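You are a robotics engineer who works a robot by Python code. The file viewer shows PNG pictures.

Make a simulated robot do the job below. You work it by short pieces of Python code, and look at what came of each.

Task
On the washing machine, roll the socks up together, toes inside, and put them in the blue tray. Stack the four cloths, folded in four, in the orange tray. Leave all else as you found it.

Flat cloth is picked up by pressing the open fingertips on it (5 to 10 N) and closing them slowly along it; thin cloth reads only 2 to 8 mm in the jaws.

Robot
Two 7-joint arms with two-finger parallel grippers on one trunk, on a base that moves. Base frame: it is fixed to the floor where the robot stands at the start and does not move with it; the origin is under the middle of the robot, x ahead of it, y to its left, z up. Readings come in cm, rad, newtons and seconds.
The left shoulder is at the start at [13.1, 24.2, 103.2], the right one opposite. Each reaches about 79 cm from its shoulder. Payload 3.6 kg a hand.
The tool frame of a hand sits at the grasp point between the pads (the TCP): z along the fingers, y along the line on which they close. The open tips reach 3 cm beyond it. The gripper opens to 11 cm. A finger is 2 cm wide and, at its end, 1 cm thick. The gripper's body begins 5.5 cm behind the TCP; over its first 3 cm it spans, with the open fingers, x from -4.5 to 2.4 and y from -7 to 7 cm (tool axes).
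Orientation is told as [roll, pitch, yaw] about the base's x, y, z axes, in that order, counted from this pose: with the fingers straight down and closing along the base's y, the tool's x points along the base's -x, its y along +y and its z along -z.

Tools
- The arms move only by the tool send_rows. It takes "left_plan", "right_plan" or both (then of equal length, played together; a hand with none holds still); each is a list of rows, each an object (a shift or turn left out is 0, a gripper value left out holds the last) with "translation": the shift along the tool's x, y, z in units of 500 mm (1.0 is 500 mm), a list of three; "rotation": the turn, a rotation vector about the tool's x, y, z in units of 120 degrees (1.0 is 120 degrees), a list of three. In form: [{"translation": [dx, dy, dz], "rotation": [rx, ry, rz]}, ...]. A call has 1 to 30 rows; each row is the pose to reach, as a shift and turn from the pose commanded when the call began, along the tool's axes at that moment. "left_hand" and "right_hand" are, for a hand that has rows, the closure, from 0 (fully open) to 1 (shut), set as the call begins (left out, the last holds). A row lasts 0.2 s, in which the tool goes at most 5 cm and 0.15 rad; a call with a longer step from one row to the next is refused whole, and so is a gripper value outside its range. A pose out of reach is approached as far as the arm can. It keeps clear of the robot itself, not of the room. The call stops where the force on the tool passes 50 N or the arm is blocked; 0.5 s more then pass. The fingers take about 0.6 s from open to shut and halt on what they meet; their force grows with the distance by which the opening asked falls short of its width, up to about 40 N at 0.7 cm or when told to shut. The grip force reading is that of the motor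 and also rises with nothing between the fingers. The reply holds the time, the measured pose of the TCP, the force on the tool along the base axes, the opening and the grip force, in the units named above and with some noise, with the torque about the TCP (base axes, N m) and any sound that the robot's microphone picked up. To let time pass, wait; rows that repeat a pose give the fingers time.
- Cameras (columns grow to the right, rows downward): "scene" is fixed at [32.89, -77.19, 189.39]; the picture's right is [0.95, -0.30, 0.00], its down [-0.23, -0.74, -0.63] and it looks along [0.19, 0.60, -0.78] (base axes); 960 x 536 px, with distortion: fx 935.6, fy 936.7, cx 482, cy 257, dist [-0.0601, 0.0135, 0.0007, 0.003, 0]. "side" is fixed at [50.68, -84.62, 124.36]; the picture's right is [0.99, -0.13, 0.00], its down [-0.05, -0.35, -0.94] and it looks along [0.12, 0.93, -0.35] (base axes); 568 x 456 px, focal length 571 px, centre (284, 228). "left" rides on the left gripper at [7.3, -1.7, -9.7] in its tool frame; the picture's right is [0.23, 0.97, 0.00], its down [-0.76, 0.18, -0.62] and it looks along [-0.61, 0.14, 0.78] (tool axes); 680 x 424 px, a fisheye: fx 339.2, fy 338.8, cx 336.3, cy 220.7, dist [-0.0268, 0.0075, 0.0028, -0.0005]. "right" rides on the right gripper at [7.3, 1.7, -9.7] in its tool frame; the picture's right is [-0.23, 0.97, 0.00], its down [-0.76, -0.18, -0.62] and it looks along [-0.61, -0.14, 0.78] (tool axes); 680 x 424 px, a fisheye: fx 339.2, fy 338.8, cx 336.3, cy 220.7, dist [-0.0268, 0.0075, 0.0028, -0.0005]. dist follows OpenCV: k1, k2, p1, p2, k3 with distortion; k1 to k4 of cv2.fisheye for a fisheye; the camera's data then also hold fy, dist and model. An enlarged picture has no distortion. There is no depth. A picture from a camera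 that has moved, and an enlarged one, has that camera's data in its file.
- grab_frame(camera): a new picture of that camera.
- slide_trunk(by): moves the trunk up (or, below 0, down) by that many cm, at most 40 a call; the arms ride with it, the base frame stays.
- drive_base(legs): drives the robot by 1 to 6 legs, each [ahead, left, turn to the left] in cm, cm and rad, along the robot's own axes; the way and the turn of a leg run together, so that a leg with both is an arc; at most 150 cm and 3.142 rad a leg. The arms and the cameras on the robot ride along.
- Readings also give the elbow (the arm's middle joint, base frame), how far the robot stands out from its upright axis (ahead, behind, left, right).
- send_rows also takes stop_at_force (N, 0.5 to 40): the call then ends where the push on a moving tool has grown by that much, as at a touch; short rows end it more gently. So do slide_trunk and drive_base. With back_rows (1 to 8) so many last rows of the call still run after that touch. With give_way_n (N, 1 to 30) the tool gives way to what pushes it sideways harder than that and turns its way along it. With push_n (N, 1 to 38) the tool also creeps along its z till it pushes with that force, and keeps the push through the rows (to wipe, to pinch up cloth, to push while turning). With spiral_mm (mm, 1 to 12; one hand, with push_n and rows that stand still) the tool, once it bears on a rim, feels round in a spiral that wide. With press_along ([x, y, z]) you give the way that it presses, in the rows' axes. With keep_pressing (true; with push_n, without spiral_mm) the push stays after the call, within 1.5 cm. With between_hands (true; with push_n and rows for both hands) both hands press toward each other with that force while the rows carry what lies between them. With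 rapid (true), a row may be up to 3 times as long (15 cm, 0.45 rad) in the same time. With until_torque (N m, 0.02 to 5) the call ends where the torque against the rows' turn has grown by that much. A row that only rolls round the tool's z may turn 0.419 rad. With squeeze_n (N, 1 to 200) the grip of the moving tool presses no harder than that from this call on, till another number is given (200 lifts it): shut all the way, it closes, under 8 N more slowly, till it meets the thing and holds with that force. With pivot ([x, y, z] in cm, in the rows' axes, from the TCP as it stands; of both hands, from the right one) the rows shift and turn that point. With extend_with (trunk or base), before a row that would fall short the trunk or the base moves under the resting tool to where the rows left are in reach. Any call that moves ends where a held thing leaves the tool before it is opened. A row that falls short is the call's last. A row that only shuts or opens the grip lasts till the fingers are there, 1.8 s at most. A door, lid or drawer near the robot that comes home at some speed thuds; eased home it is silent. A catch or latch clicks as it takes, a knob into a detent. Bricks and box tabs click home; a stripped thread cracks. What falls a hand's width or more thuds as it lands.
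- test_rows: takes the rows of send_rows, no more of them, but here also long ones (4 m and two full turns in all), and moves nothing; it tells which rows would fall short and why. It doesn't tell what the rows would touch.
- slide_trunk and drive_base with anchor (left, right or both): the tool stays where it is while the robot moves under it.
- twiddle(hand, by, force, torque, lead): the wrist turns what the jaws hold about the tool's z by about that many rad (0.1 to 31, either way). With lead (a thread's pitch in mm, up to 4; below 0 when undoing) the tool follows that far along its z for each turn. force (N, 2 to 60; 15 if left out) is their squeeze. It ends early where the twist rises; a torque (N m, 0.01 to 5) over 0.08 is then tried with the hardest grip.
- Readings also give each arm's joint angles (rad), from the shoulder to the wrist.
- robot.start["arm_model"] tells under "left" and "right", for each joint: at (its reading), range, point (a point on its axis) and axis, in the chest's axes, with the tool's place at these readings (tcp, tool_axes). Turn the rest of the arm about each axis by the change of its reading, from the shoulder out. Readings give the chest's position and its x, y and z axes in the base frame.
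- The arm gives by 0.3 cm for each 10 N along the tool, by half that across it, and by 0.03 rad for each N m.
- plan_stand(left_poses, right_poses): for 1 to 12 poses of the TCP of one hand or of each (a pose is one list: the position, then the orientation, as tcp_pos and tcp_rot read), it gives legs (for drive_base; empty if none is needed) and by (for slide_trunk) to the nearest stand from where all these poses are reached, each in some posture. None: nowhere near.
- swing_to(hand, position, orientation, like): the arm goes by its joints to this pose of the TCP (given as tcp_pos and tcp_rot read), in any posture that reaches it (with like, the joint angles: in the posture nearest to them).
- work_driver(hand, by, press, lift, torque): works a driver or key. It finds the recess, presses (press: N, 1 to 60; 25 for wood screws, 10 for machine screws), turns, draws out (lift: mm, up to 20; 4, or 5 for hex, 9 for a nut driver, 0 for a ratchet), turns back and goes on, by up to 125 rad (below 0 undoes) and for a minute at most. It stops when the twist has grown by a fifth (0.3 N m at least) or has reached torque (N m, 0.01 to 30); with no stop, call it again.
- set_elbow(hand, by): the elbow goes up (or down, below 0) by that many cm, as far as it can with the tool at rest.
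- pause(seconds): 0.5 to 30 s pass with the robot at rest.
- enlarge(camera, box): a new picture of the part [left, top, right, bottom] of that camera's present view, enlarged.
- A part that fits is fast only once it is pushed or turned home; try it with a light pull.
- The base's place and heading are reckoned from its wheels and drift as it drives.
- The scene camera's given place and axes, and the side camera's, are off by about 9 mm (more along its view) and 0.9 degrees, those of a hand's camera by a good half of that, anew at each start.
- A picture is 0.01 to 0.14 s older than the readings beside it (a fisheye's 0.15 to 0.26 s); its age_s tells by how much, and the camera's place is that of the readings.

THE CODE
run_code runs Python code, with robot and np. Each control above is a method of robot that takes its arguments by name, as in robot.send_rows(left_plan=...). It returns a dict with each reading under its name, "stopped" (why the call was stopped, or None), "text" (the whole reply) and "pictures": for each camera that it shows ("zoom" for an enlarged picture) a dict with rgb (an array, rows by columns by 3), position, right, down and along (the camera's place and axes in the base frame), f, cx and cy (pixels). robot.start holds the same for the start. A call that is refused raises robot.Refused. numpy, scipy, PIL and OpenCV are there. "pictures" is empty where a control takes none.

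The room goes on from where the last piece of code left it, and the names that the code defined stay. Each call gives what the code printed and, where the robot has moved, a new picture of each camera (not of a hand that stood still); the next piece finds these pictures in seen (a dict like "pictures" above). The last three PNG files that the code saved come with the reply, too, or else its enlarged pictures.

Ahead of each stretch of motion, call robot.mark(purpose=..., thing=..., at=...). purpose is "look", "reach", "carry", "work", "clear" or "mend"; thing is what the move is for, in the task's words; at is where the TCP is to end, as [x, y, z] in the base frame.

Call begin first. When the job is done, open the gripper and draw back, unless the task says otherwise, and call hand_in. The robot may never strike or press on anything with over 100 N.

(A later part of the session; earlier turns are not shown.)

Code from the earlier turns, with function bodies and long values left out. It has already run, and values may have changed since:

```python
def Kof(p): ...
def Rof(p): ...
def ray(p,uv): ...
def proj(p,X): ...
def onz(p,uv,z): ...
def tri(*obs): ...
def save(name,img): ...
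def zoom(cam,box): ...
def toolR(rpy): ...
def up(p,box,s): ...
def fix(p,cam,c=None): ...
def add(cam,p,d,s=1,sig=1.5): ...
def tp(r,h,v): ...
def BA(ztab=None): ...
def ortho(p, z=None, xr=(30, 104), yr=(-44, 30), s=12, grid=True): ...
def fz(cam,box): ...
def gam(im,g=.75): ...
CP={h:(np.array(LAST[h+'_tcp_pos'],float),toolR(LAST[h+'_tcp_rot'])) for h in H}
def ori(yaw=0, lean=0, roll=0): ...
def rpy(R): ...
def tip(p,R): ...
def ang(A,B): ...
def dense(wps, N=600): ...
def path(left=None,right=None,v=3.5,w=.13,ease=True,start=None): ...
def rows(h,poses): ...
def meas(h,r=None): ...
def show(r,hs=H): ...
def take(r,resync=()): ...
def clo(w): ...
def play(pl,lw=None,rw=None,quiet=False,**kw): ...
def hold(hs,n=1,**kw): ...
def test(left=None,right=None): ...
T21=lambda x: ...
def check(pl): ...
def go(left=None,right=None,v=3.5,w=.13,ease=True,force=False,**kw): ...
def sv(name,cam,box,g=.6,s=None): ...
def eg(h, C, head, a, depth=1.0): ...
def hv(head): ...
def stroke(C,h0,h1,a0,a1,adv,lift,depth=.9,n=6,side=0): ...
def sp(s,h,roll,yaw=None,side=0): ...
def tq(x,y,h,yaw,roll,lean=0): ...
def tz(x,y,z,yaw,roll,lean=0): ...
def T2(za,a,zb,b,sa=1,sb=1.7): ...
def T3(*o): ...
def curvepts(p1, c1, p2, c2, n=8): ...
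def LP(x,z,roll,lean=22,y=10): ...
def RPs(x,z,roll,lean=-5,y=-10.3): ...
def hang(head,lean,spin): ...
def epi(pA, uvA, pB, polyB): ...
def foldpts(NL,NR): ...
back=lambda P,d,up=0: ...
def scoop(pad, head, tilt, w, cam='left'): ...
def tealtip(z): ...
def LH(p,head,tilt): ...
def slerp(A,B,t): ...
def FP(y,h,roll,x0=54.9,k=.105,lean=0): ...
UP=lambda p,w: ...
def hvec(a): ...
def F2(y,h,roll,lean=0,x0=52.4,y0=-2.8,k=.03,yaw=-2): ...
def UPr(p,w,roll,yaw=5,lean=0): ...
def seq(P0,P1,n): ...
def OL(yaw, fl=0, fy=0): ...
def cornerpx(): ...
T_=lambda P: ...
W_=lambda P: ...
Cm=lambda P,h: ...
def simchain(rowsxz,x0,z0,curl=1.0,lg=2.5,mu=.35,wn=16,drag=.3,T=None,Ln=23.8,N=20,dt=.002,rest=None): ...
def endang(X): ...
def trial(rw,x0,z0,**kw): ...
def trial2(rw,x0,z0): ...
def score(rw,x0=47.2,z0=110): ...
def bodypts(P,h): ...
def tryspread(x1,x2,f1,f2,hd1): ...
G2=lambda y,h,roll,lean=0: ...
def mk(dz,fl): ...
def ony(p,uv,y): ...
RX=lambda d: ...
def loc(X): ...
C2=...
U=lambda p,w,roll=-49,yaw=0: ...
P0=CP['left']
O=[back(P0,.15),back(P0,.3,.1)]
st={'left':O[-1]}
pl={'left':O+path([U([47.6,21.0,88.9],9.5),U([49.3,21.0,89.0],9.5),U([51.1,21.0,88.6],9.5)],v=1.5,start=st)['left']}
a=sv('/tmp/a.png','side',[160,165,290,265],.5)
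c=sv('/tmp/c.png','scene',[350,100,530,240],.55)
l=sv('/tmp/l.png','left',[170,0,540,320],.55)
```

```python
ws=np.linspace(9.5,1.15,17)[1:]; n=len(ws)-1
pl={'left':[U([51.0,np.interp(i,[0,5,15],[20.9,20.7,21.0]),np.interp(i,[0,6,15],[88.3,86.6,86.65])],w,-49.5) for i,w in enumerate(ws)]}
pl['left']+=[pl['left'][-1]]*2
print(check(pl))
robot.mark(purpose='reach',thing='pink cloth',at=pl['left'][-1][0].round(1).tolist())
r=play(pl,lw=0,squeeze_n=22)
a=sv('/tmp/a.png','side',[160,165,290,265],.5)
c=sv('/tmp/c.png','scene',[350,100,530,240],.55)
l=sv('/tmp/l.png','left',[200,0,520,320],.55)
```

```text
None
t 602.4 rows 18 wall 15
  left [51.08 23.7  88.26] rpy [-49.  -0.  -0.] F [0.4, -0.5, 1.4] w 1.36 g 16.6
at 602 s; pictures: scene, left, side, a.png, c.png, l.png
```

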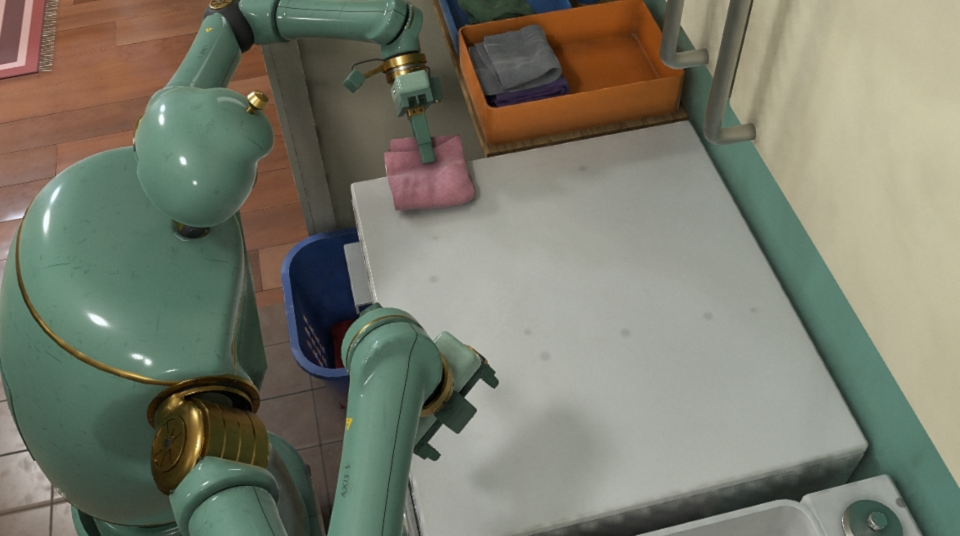

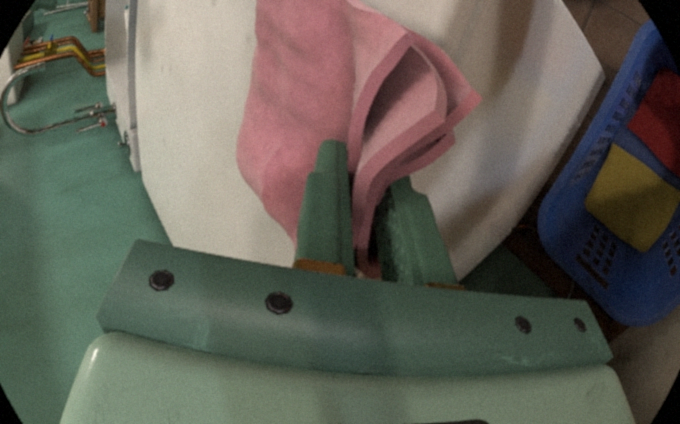

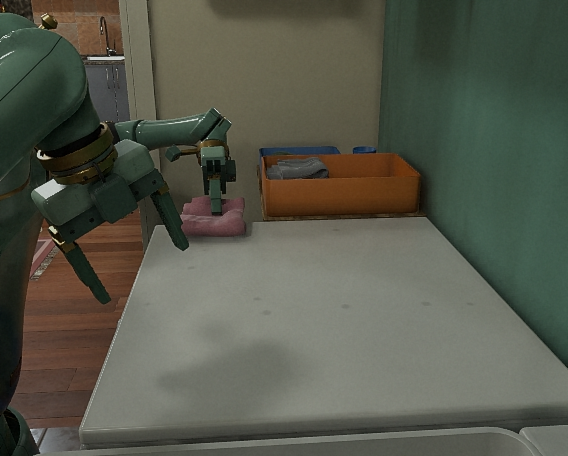

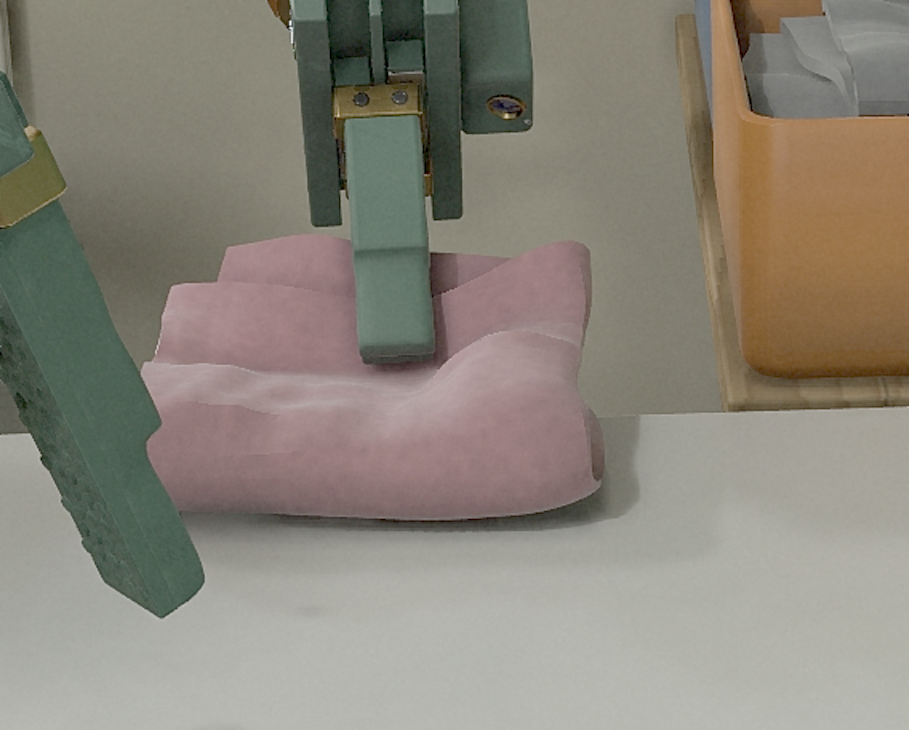

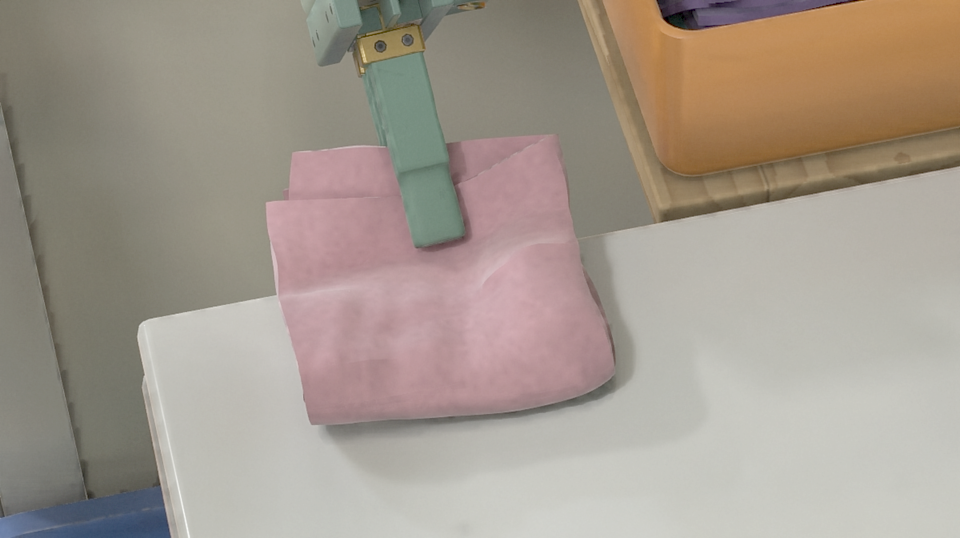

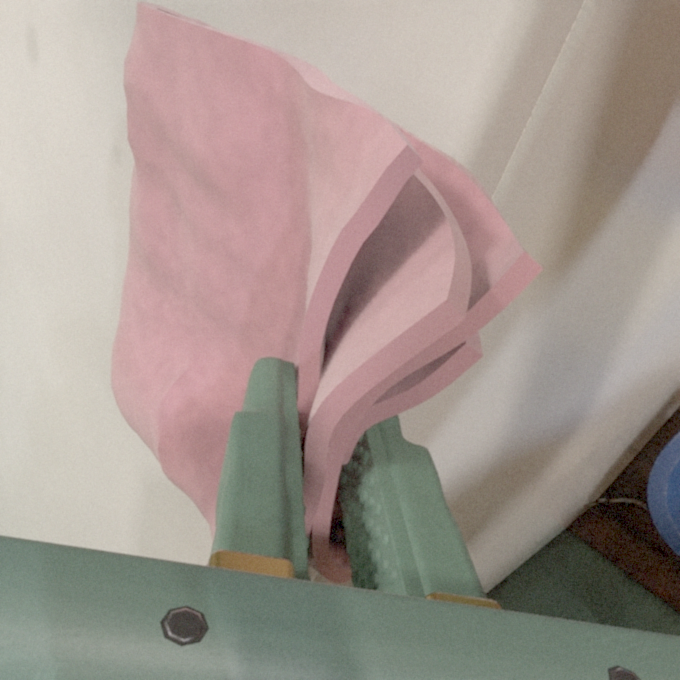

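```python
W=[tip([51,21.4,87.8],ori(0,0,-49)),tip([51,20.5,91],ori(2,2,-41)),tip([51.5,18.5,96],ori(5,6,-27)),
   tip([53.5,18.5,102],OL(18,15,-16)),tip([59.5,22.5,106.5],OL(48,18,-7)),tip([67.5,30.5,107],OL(77,20,0)),tip([71.8,34.8,105],OL(88,20,0))]
robot.mark(purpose='carry',thing='pink cloth',at=W[-1][0].round(1).tolist())
r=go(left=W,v=2.7,w=.115)
a=sv('/tmp/a.png','side',[235,80,375,205],.55)
c=sv('/tmp/c.png','scene',[440,0,620,120],.55)
l=sv('/tmp/l.png','left',[200,0,520,320],.55)
```

```text
t 607.0 rows 20 wall 22
  left [ 70.86  34.67 107.98] rpy [-20.  -1.  88.] F [-0.6, -0.5, 0.2] w 1.27 g 19.1
at 608 s; pictures: scene, left, side, a.png, c.png, l.png
```

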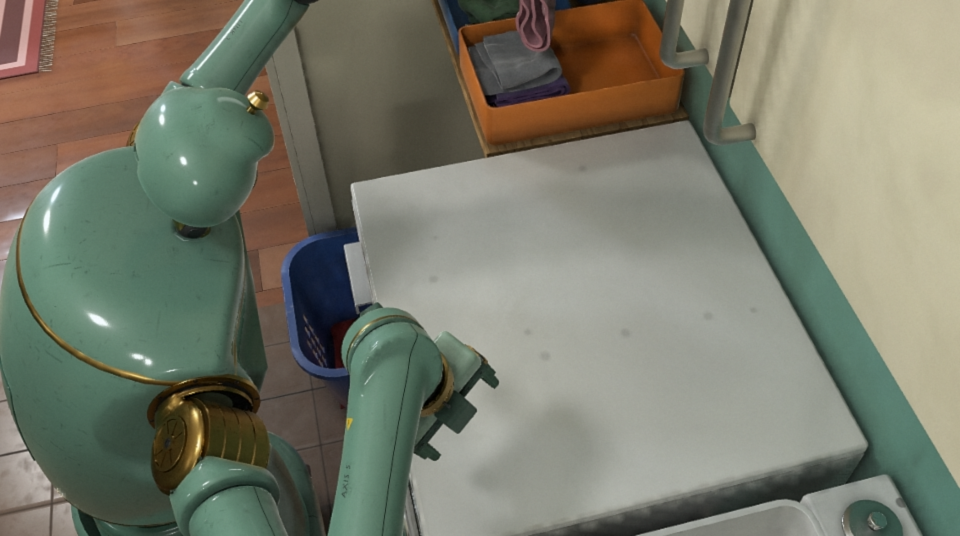

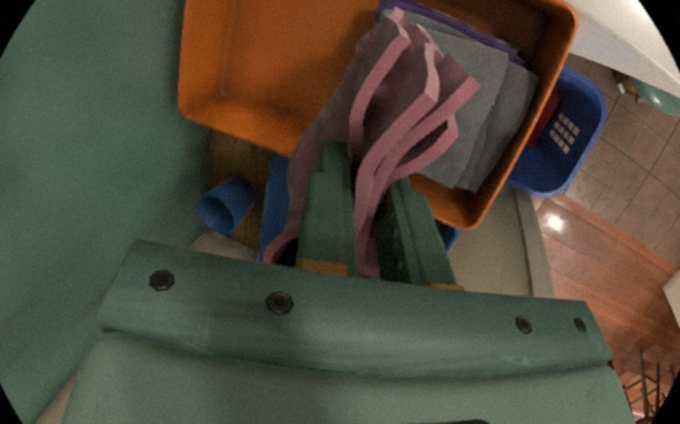

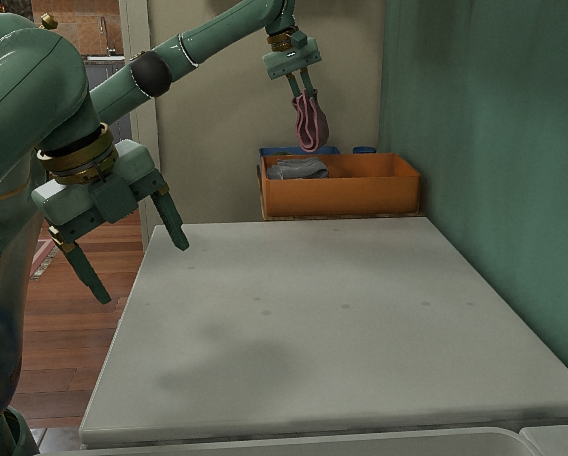

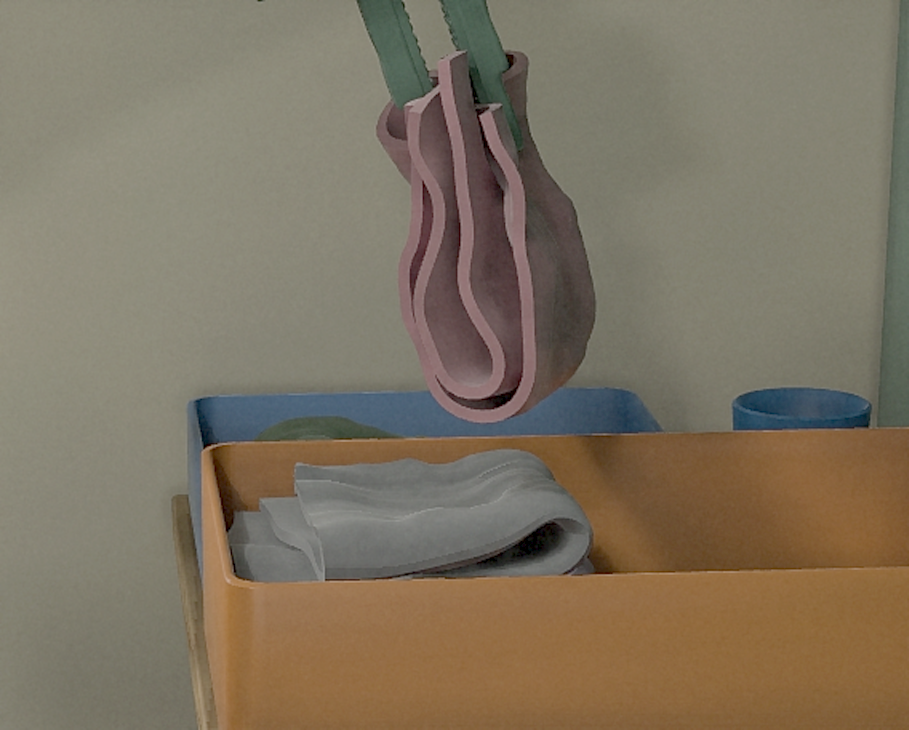

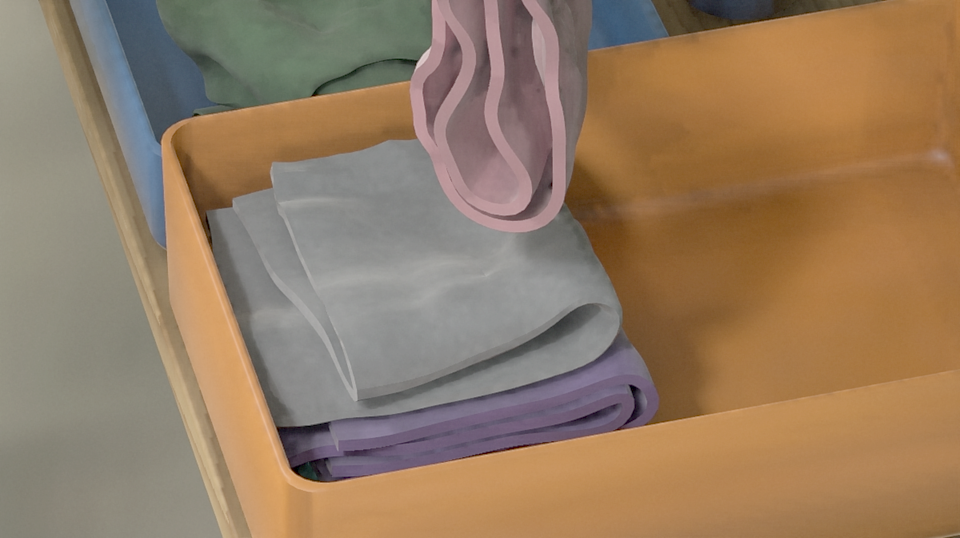

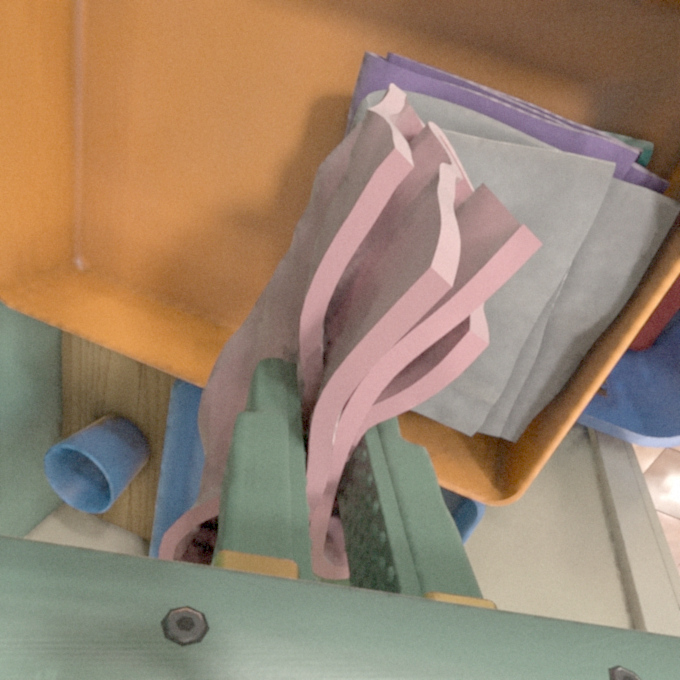

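```python
print('near bottom',tri((a,(487/1.6,422/1.6)),(c,(520,232))),'far',ony(a,(560/1.6,388/1.6),39))
W1=[tip([73.0,34.7,102.4],OL(91,23,0)),tip([72.0,34.7,100.2],OL(91,28,0)),tip([69.6,34.7,98.0],OL(91,32,0)),tip([67.7,34.7,96.0],OL(90,36,0)),tip([66.7,34.7,94.4],OL(90,37,0))]
print(check(path(left=W1+[back(W1[-1],5,.5)],v=1.7,w=.1)))
robot.mark(purpose='carry',thing='pink cloth',at=W1[-1][0].round(1).tolist())
r=go(left=W1,v=1.7,w=.1)
a=sv('/tmp/a.png','side',[245,110,345,200],.5)
c=sv('/tmp/c.png','scene',[440,0,620,120],.55)
l=sv('/tmp/l.png','left',[200,0,520,320],.55)
```

```text
near bottom (array([70.9 , 29.43, 96.25]), array([0.05, 0.05])) far [75.36 39.   95.12]
None
t 610.2 rows 10 wall 17
  left [64.96 34.68 96.97] rpy [-37.  -0.  90.] F [0.0, 0.5, 0.0] w 1.27 g 19.9
at 610 s; pictures: scene, left, side, a.png, c.png, l.png
```

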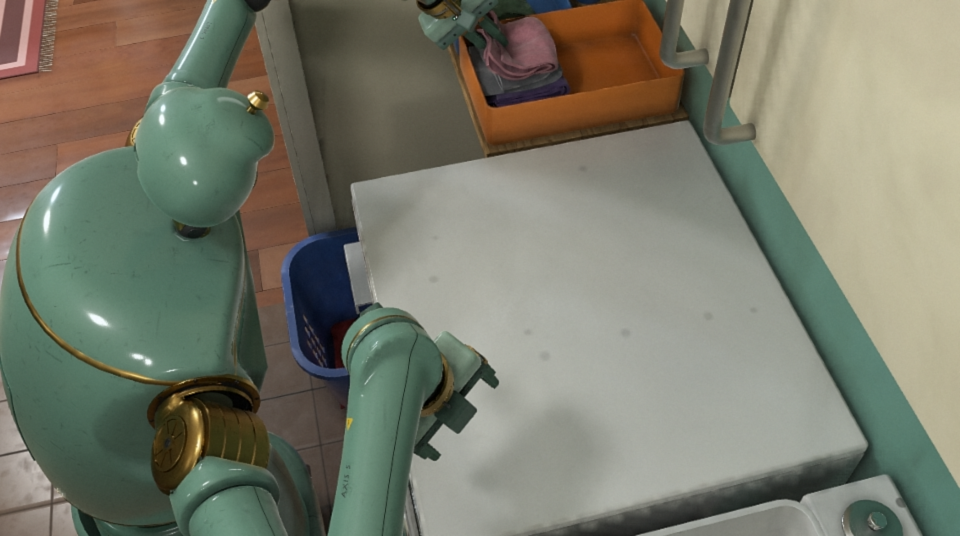

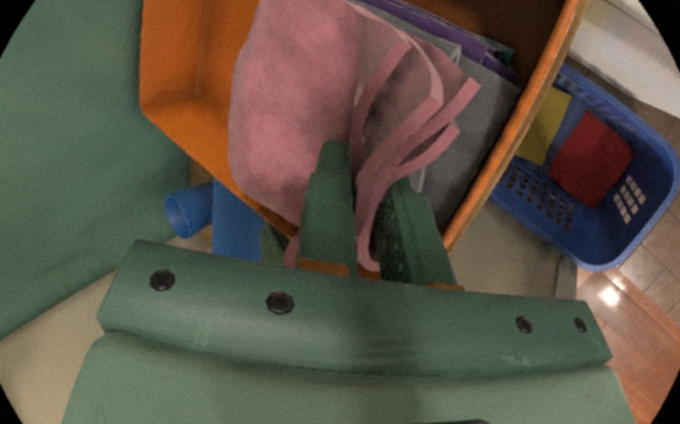

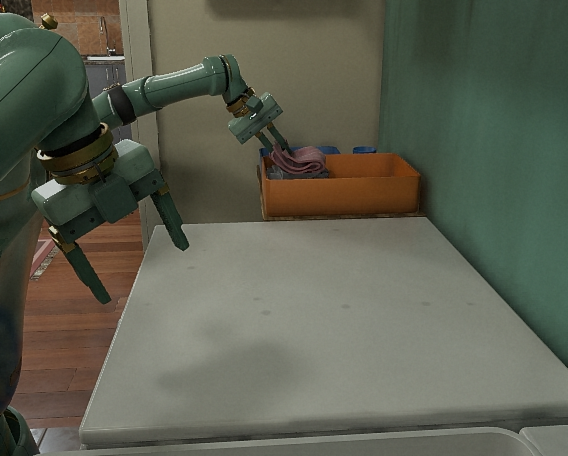

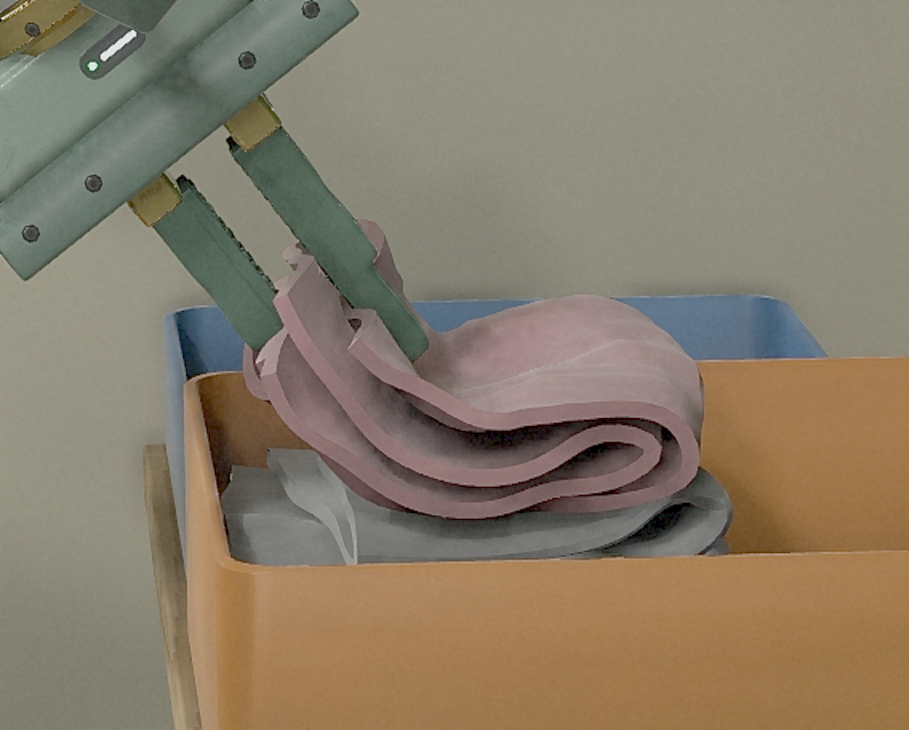

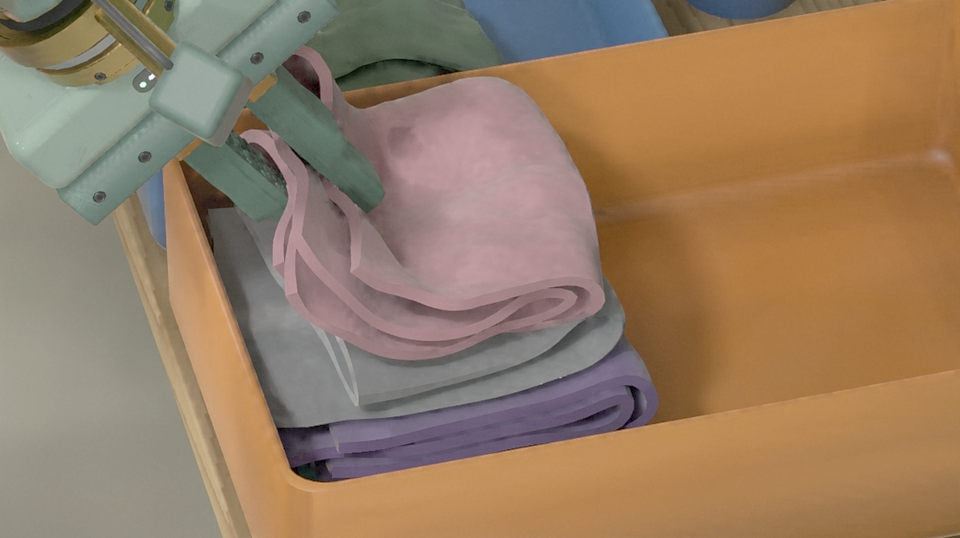

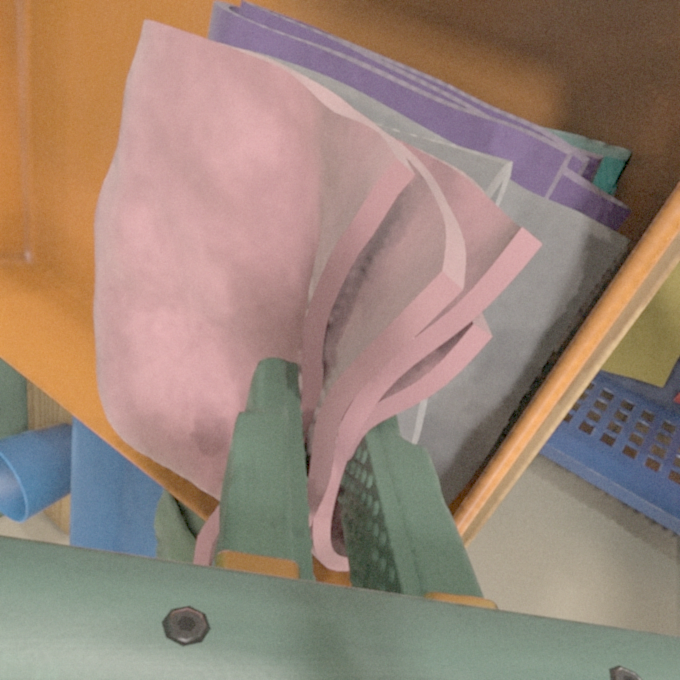

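```python
P0=CP['left']
O=[back(P0,.05),back(P0,.25)]
E=[back(P0,4.2,-.3),tip([58.5,34,101.5],OL(82,35,0)),tip([51,33,104],OL(62,30,0))]
pl={'left':O+path(E,v=2.6,w=.11,start={'left':O[-1]})['left']}
print(check(pl),len(pl['left']))
robot.mark(purpose='clear',thing='pink cloth',at=E[-1][0].round(1).tolist())
r=play({'left':pl['left'][:5]},lw=4.4,squeeze_n=200)
r=play({'left':pl['left'][5:]},lw=11)
a=sv('/tmp/a.png','side',[245,110,345,200],.5)
c=sv('/tmp/c.png','scene',[440,0,620,120],.55)
```

```text
None 11
t 611.9 rows 5 wall 12
  left [ 60.55  34.51 101.62] rpy [-36.  -2.  88.] F [0.0, 0.0, 0.2] w 4.37 g 0.1
t 613.6 rows 6 wall 4
  left [ 49.53  33.01 106.76] rpy [-27. -14.  65.] F [-0.4, 0.6, -0.4] w 10.97 g 0.0
at 614 s; pictures: scene, left, side, a.png, c.png
```

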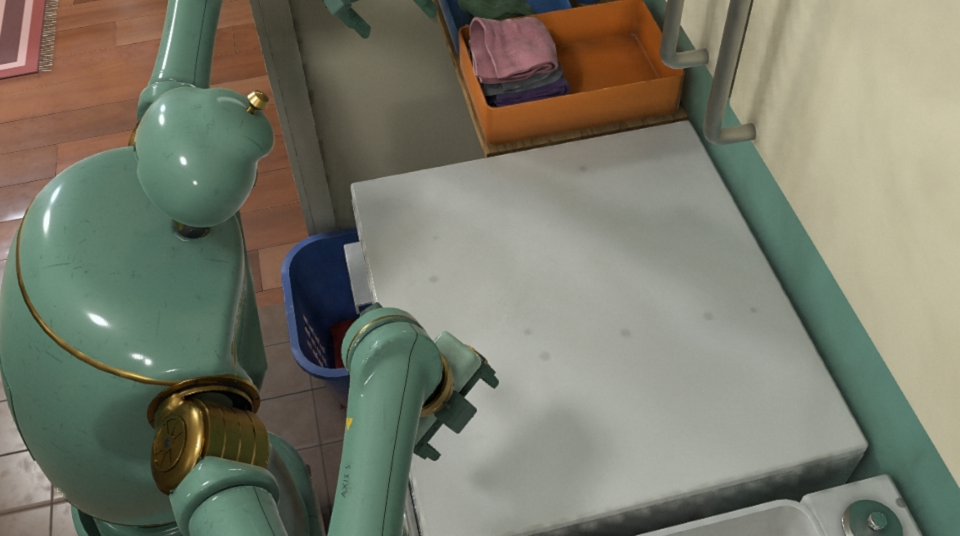

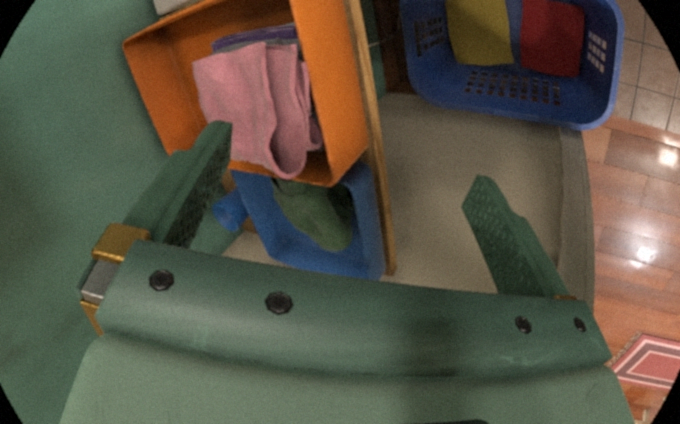

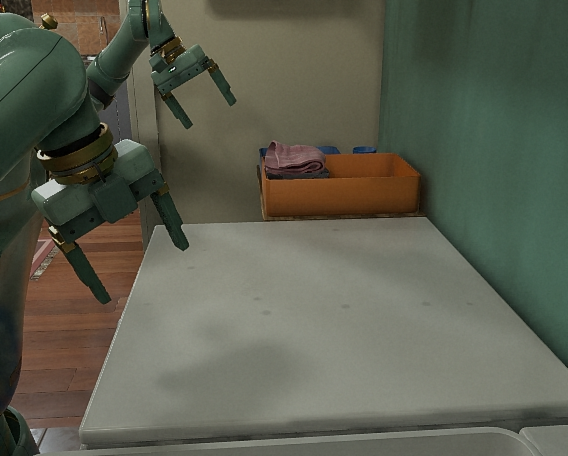

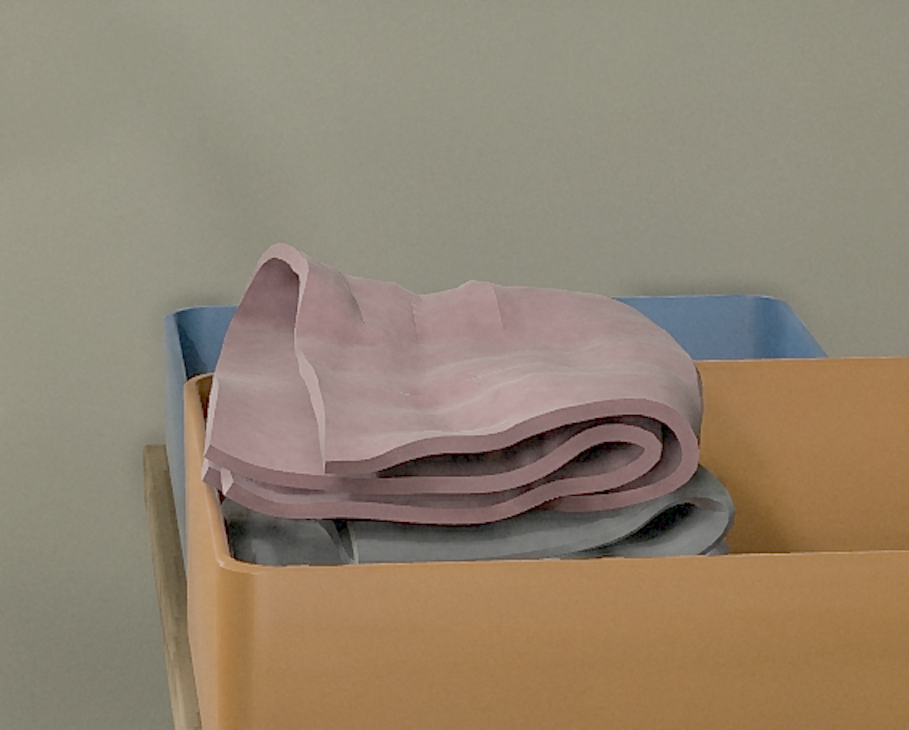

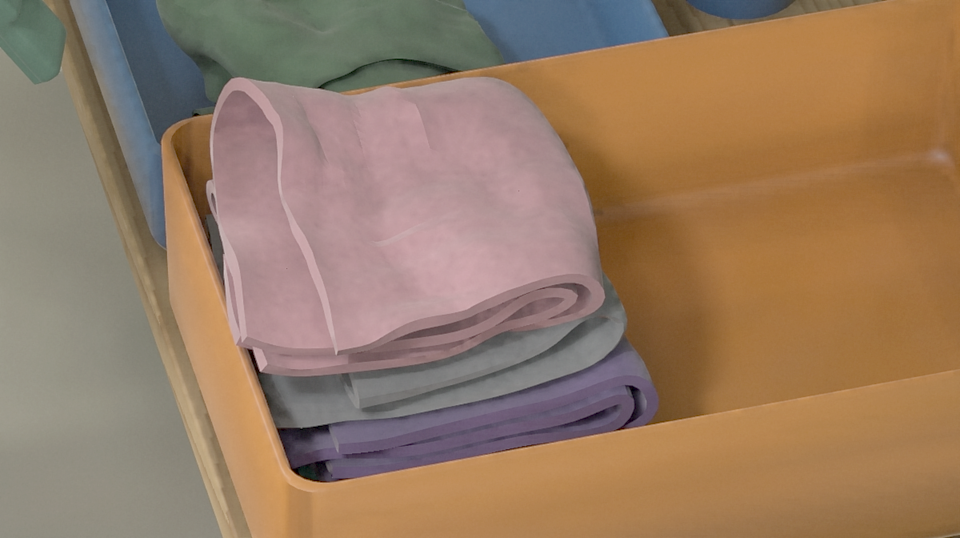

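```python
r=robot.pause(seconds=3)
print(r['text'][:600])
s=robot.grab_frame(camera='scene')['pictures']['scene']['rgb']; s0=robot.start['pictures']['scene']['rgb']
d=robot.grab_frame(camera='side')['pictures']['side']['rgb']; d0=robot.start['pictures']['side']['rgb']
save('/tmp/a.png',gam(np.vstack([s0,s]),.7))
save('/tmp/b.png',gam(np.hstack([d0,d]),.7))
l=sv('/tmp/l.png','left',[170,20,420,290],.5)
```

```text
time: 616.6
left_tcp_pos: [49.58, 33.01, 106.73]
left_tcp_rot: [-0.473, -0.237, 1.138]
left_contact_force: [-0.4, 0.7, -0.4]
left_mean force: [-0.4, 0.58, -0.36]
left_moment: [-0.07, -0.08, -0.03]
left_width: 10.97
left_gripper_force: 0.0
left_joint angles: [2.77, 1.213, -1.585, 2.046, 2.541, -2.178, 2.695]
left_elbow: [24.89, 52.4, 107.9]
right_tcp_pos: [42.02, -28.55, 100.72]
right_tcp_rot: [0.365, -0.002, -1.047]
right_contact_force: [0.7, -0.5, 0.0]
right_mean force: [0.69, -0.42, 0.0]
right_moment: [0.05, 0.09, 0.02]
right_width: 8.99
right_gripper_force: 0.0
right_joint angles: [2.663, 1
at 617 s; pictures: scene, side, a.png, b.png, l.png
```

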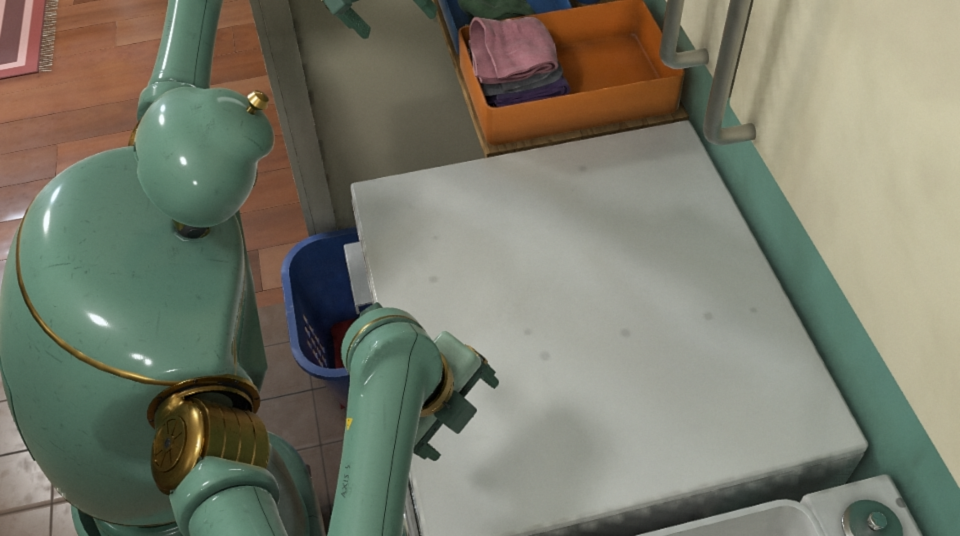

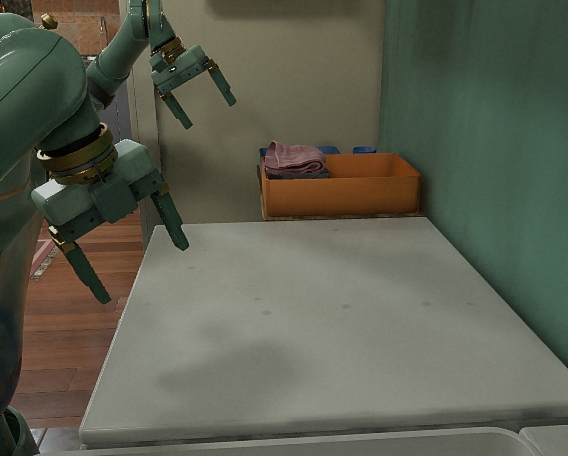

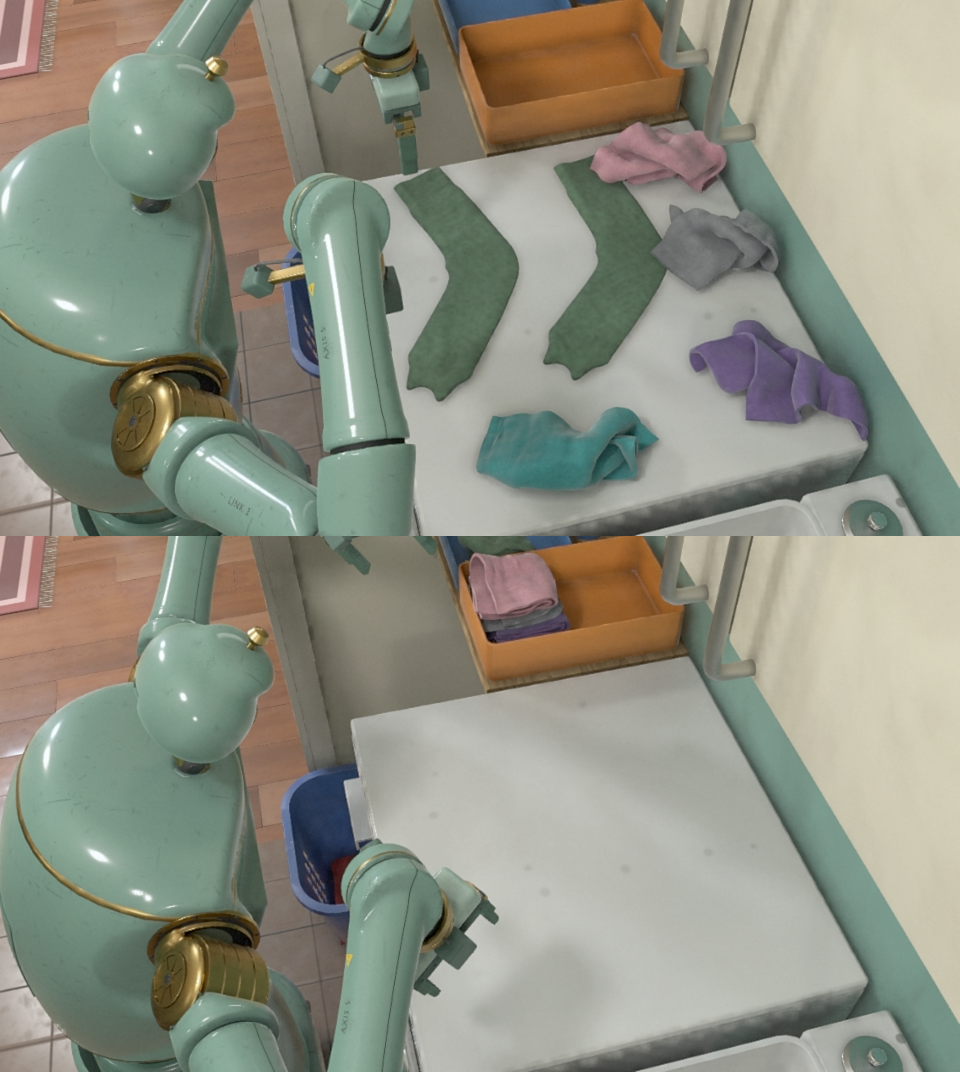

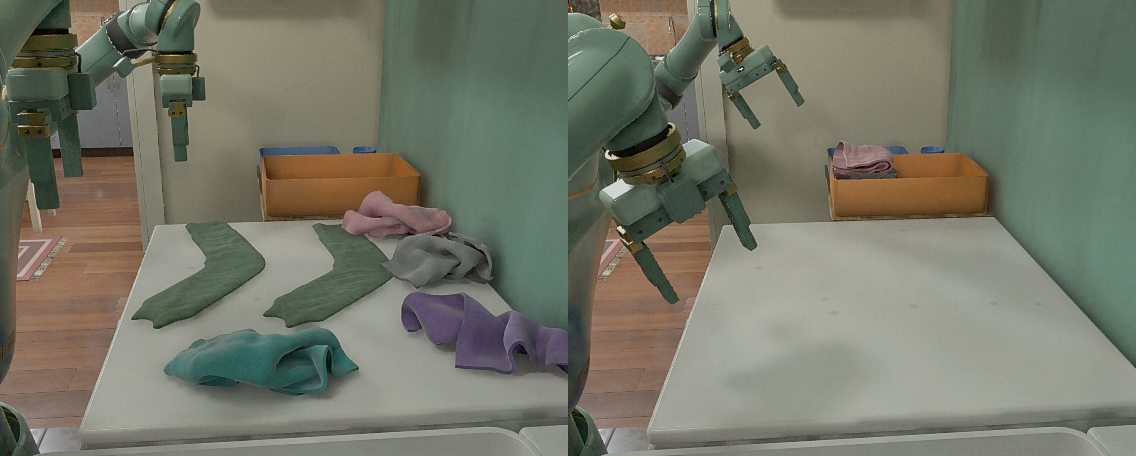

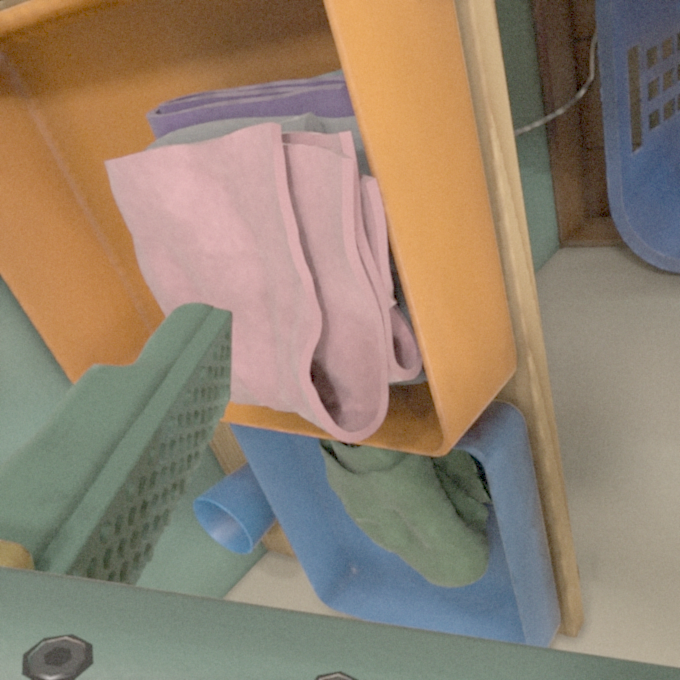

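Request:
hand_in()

```text
Handed in.
```

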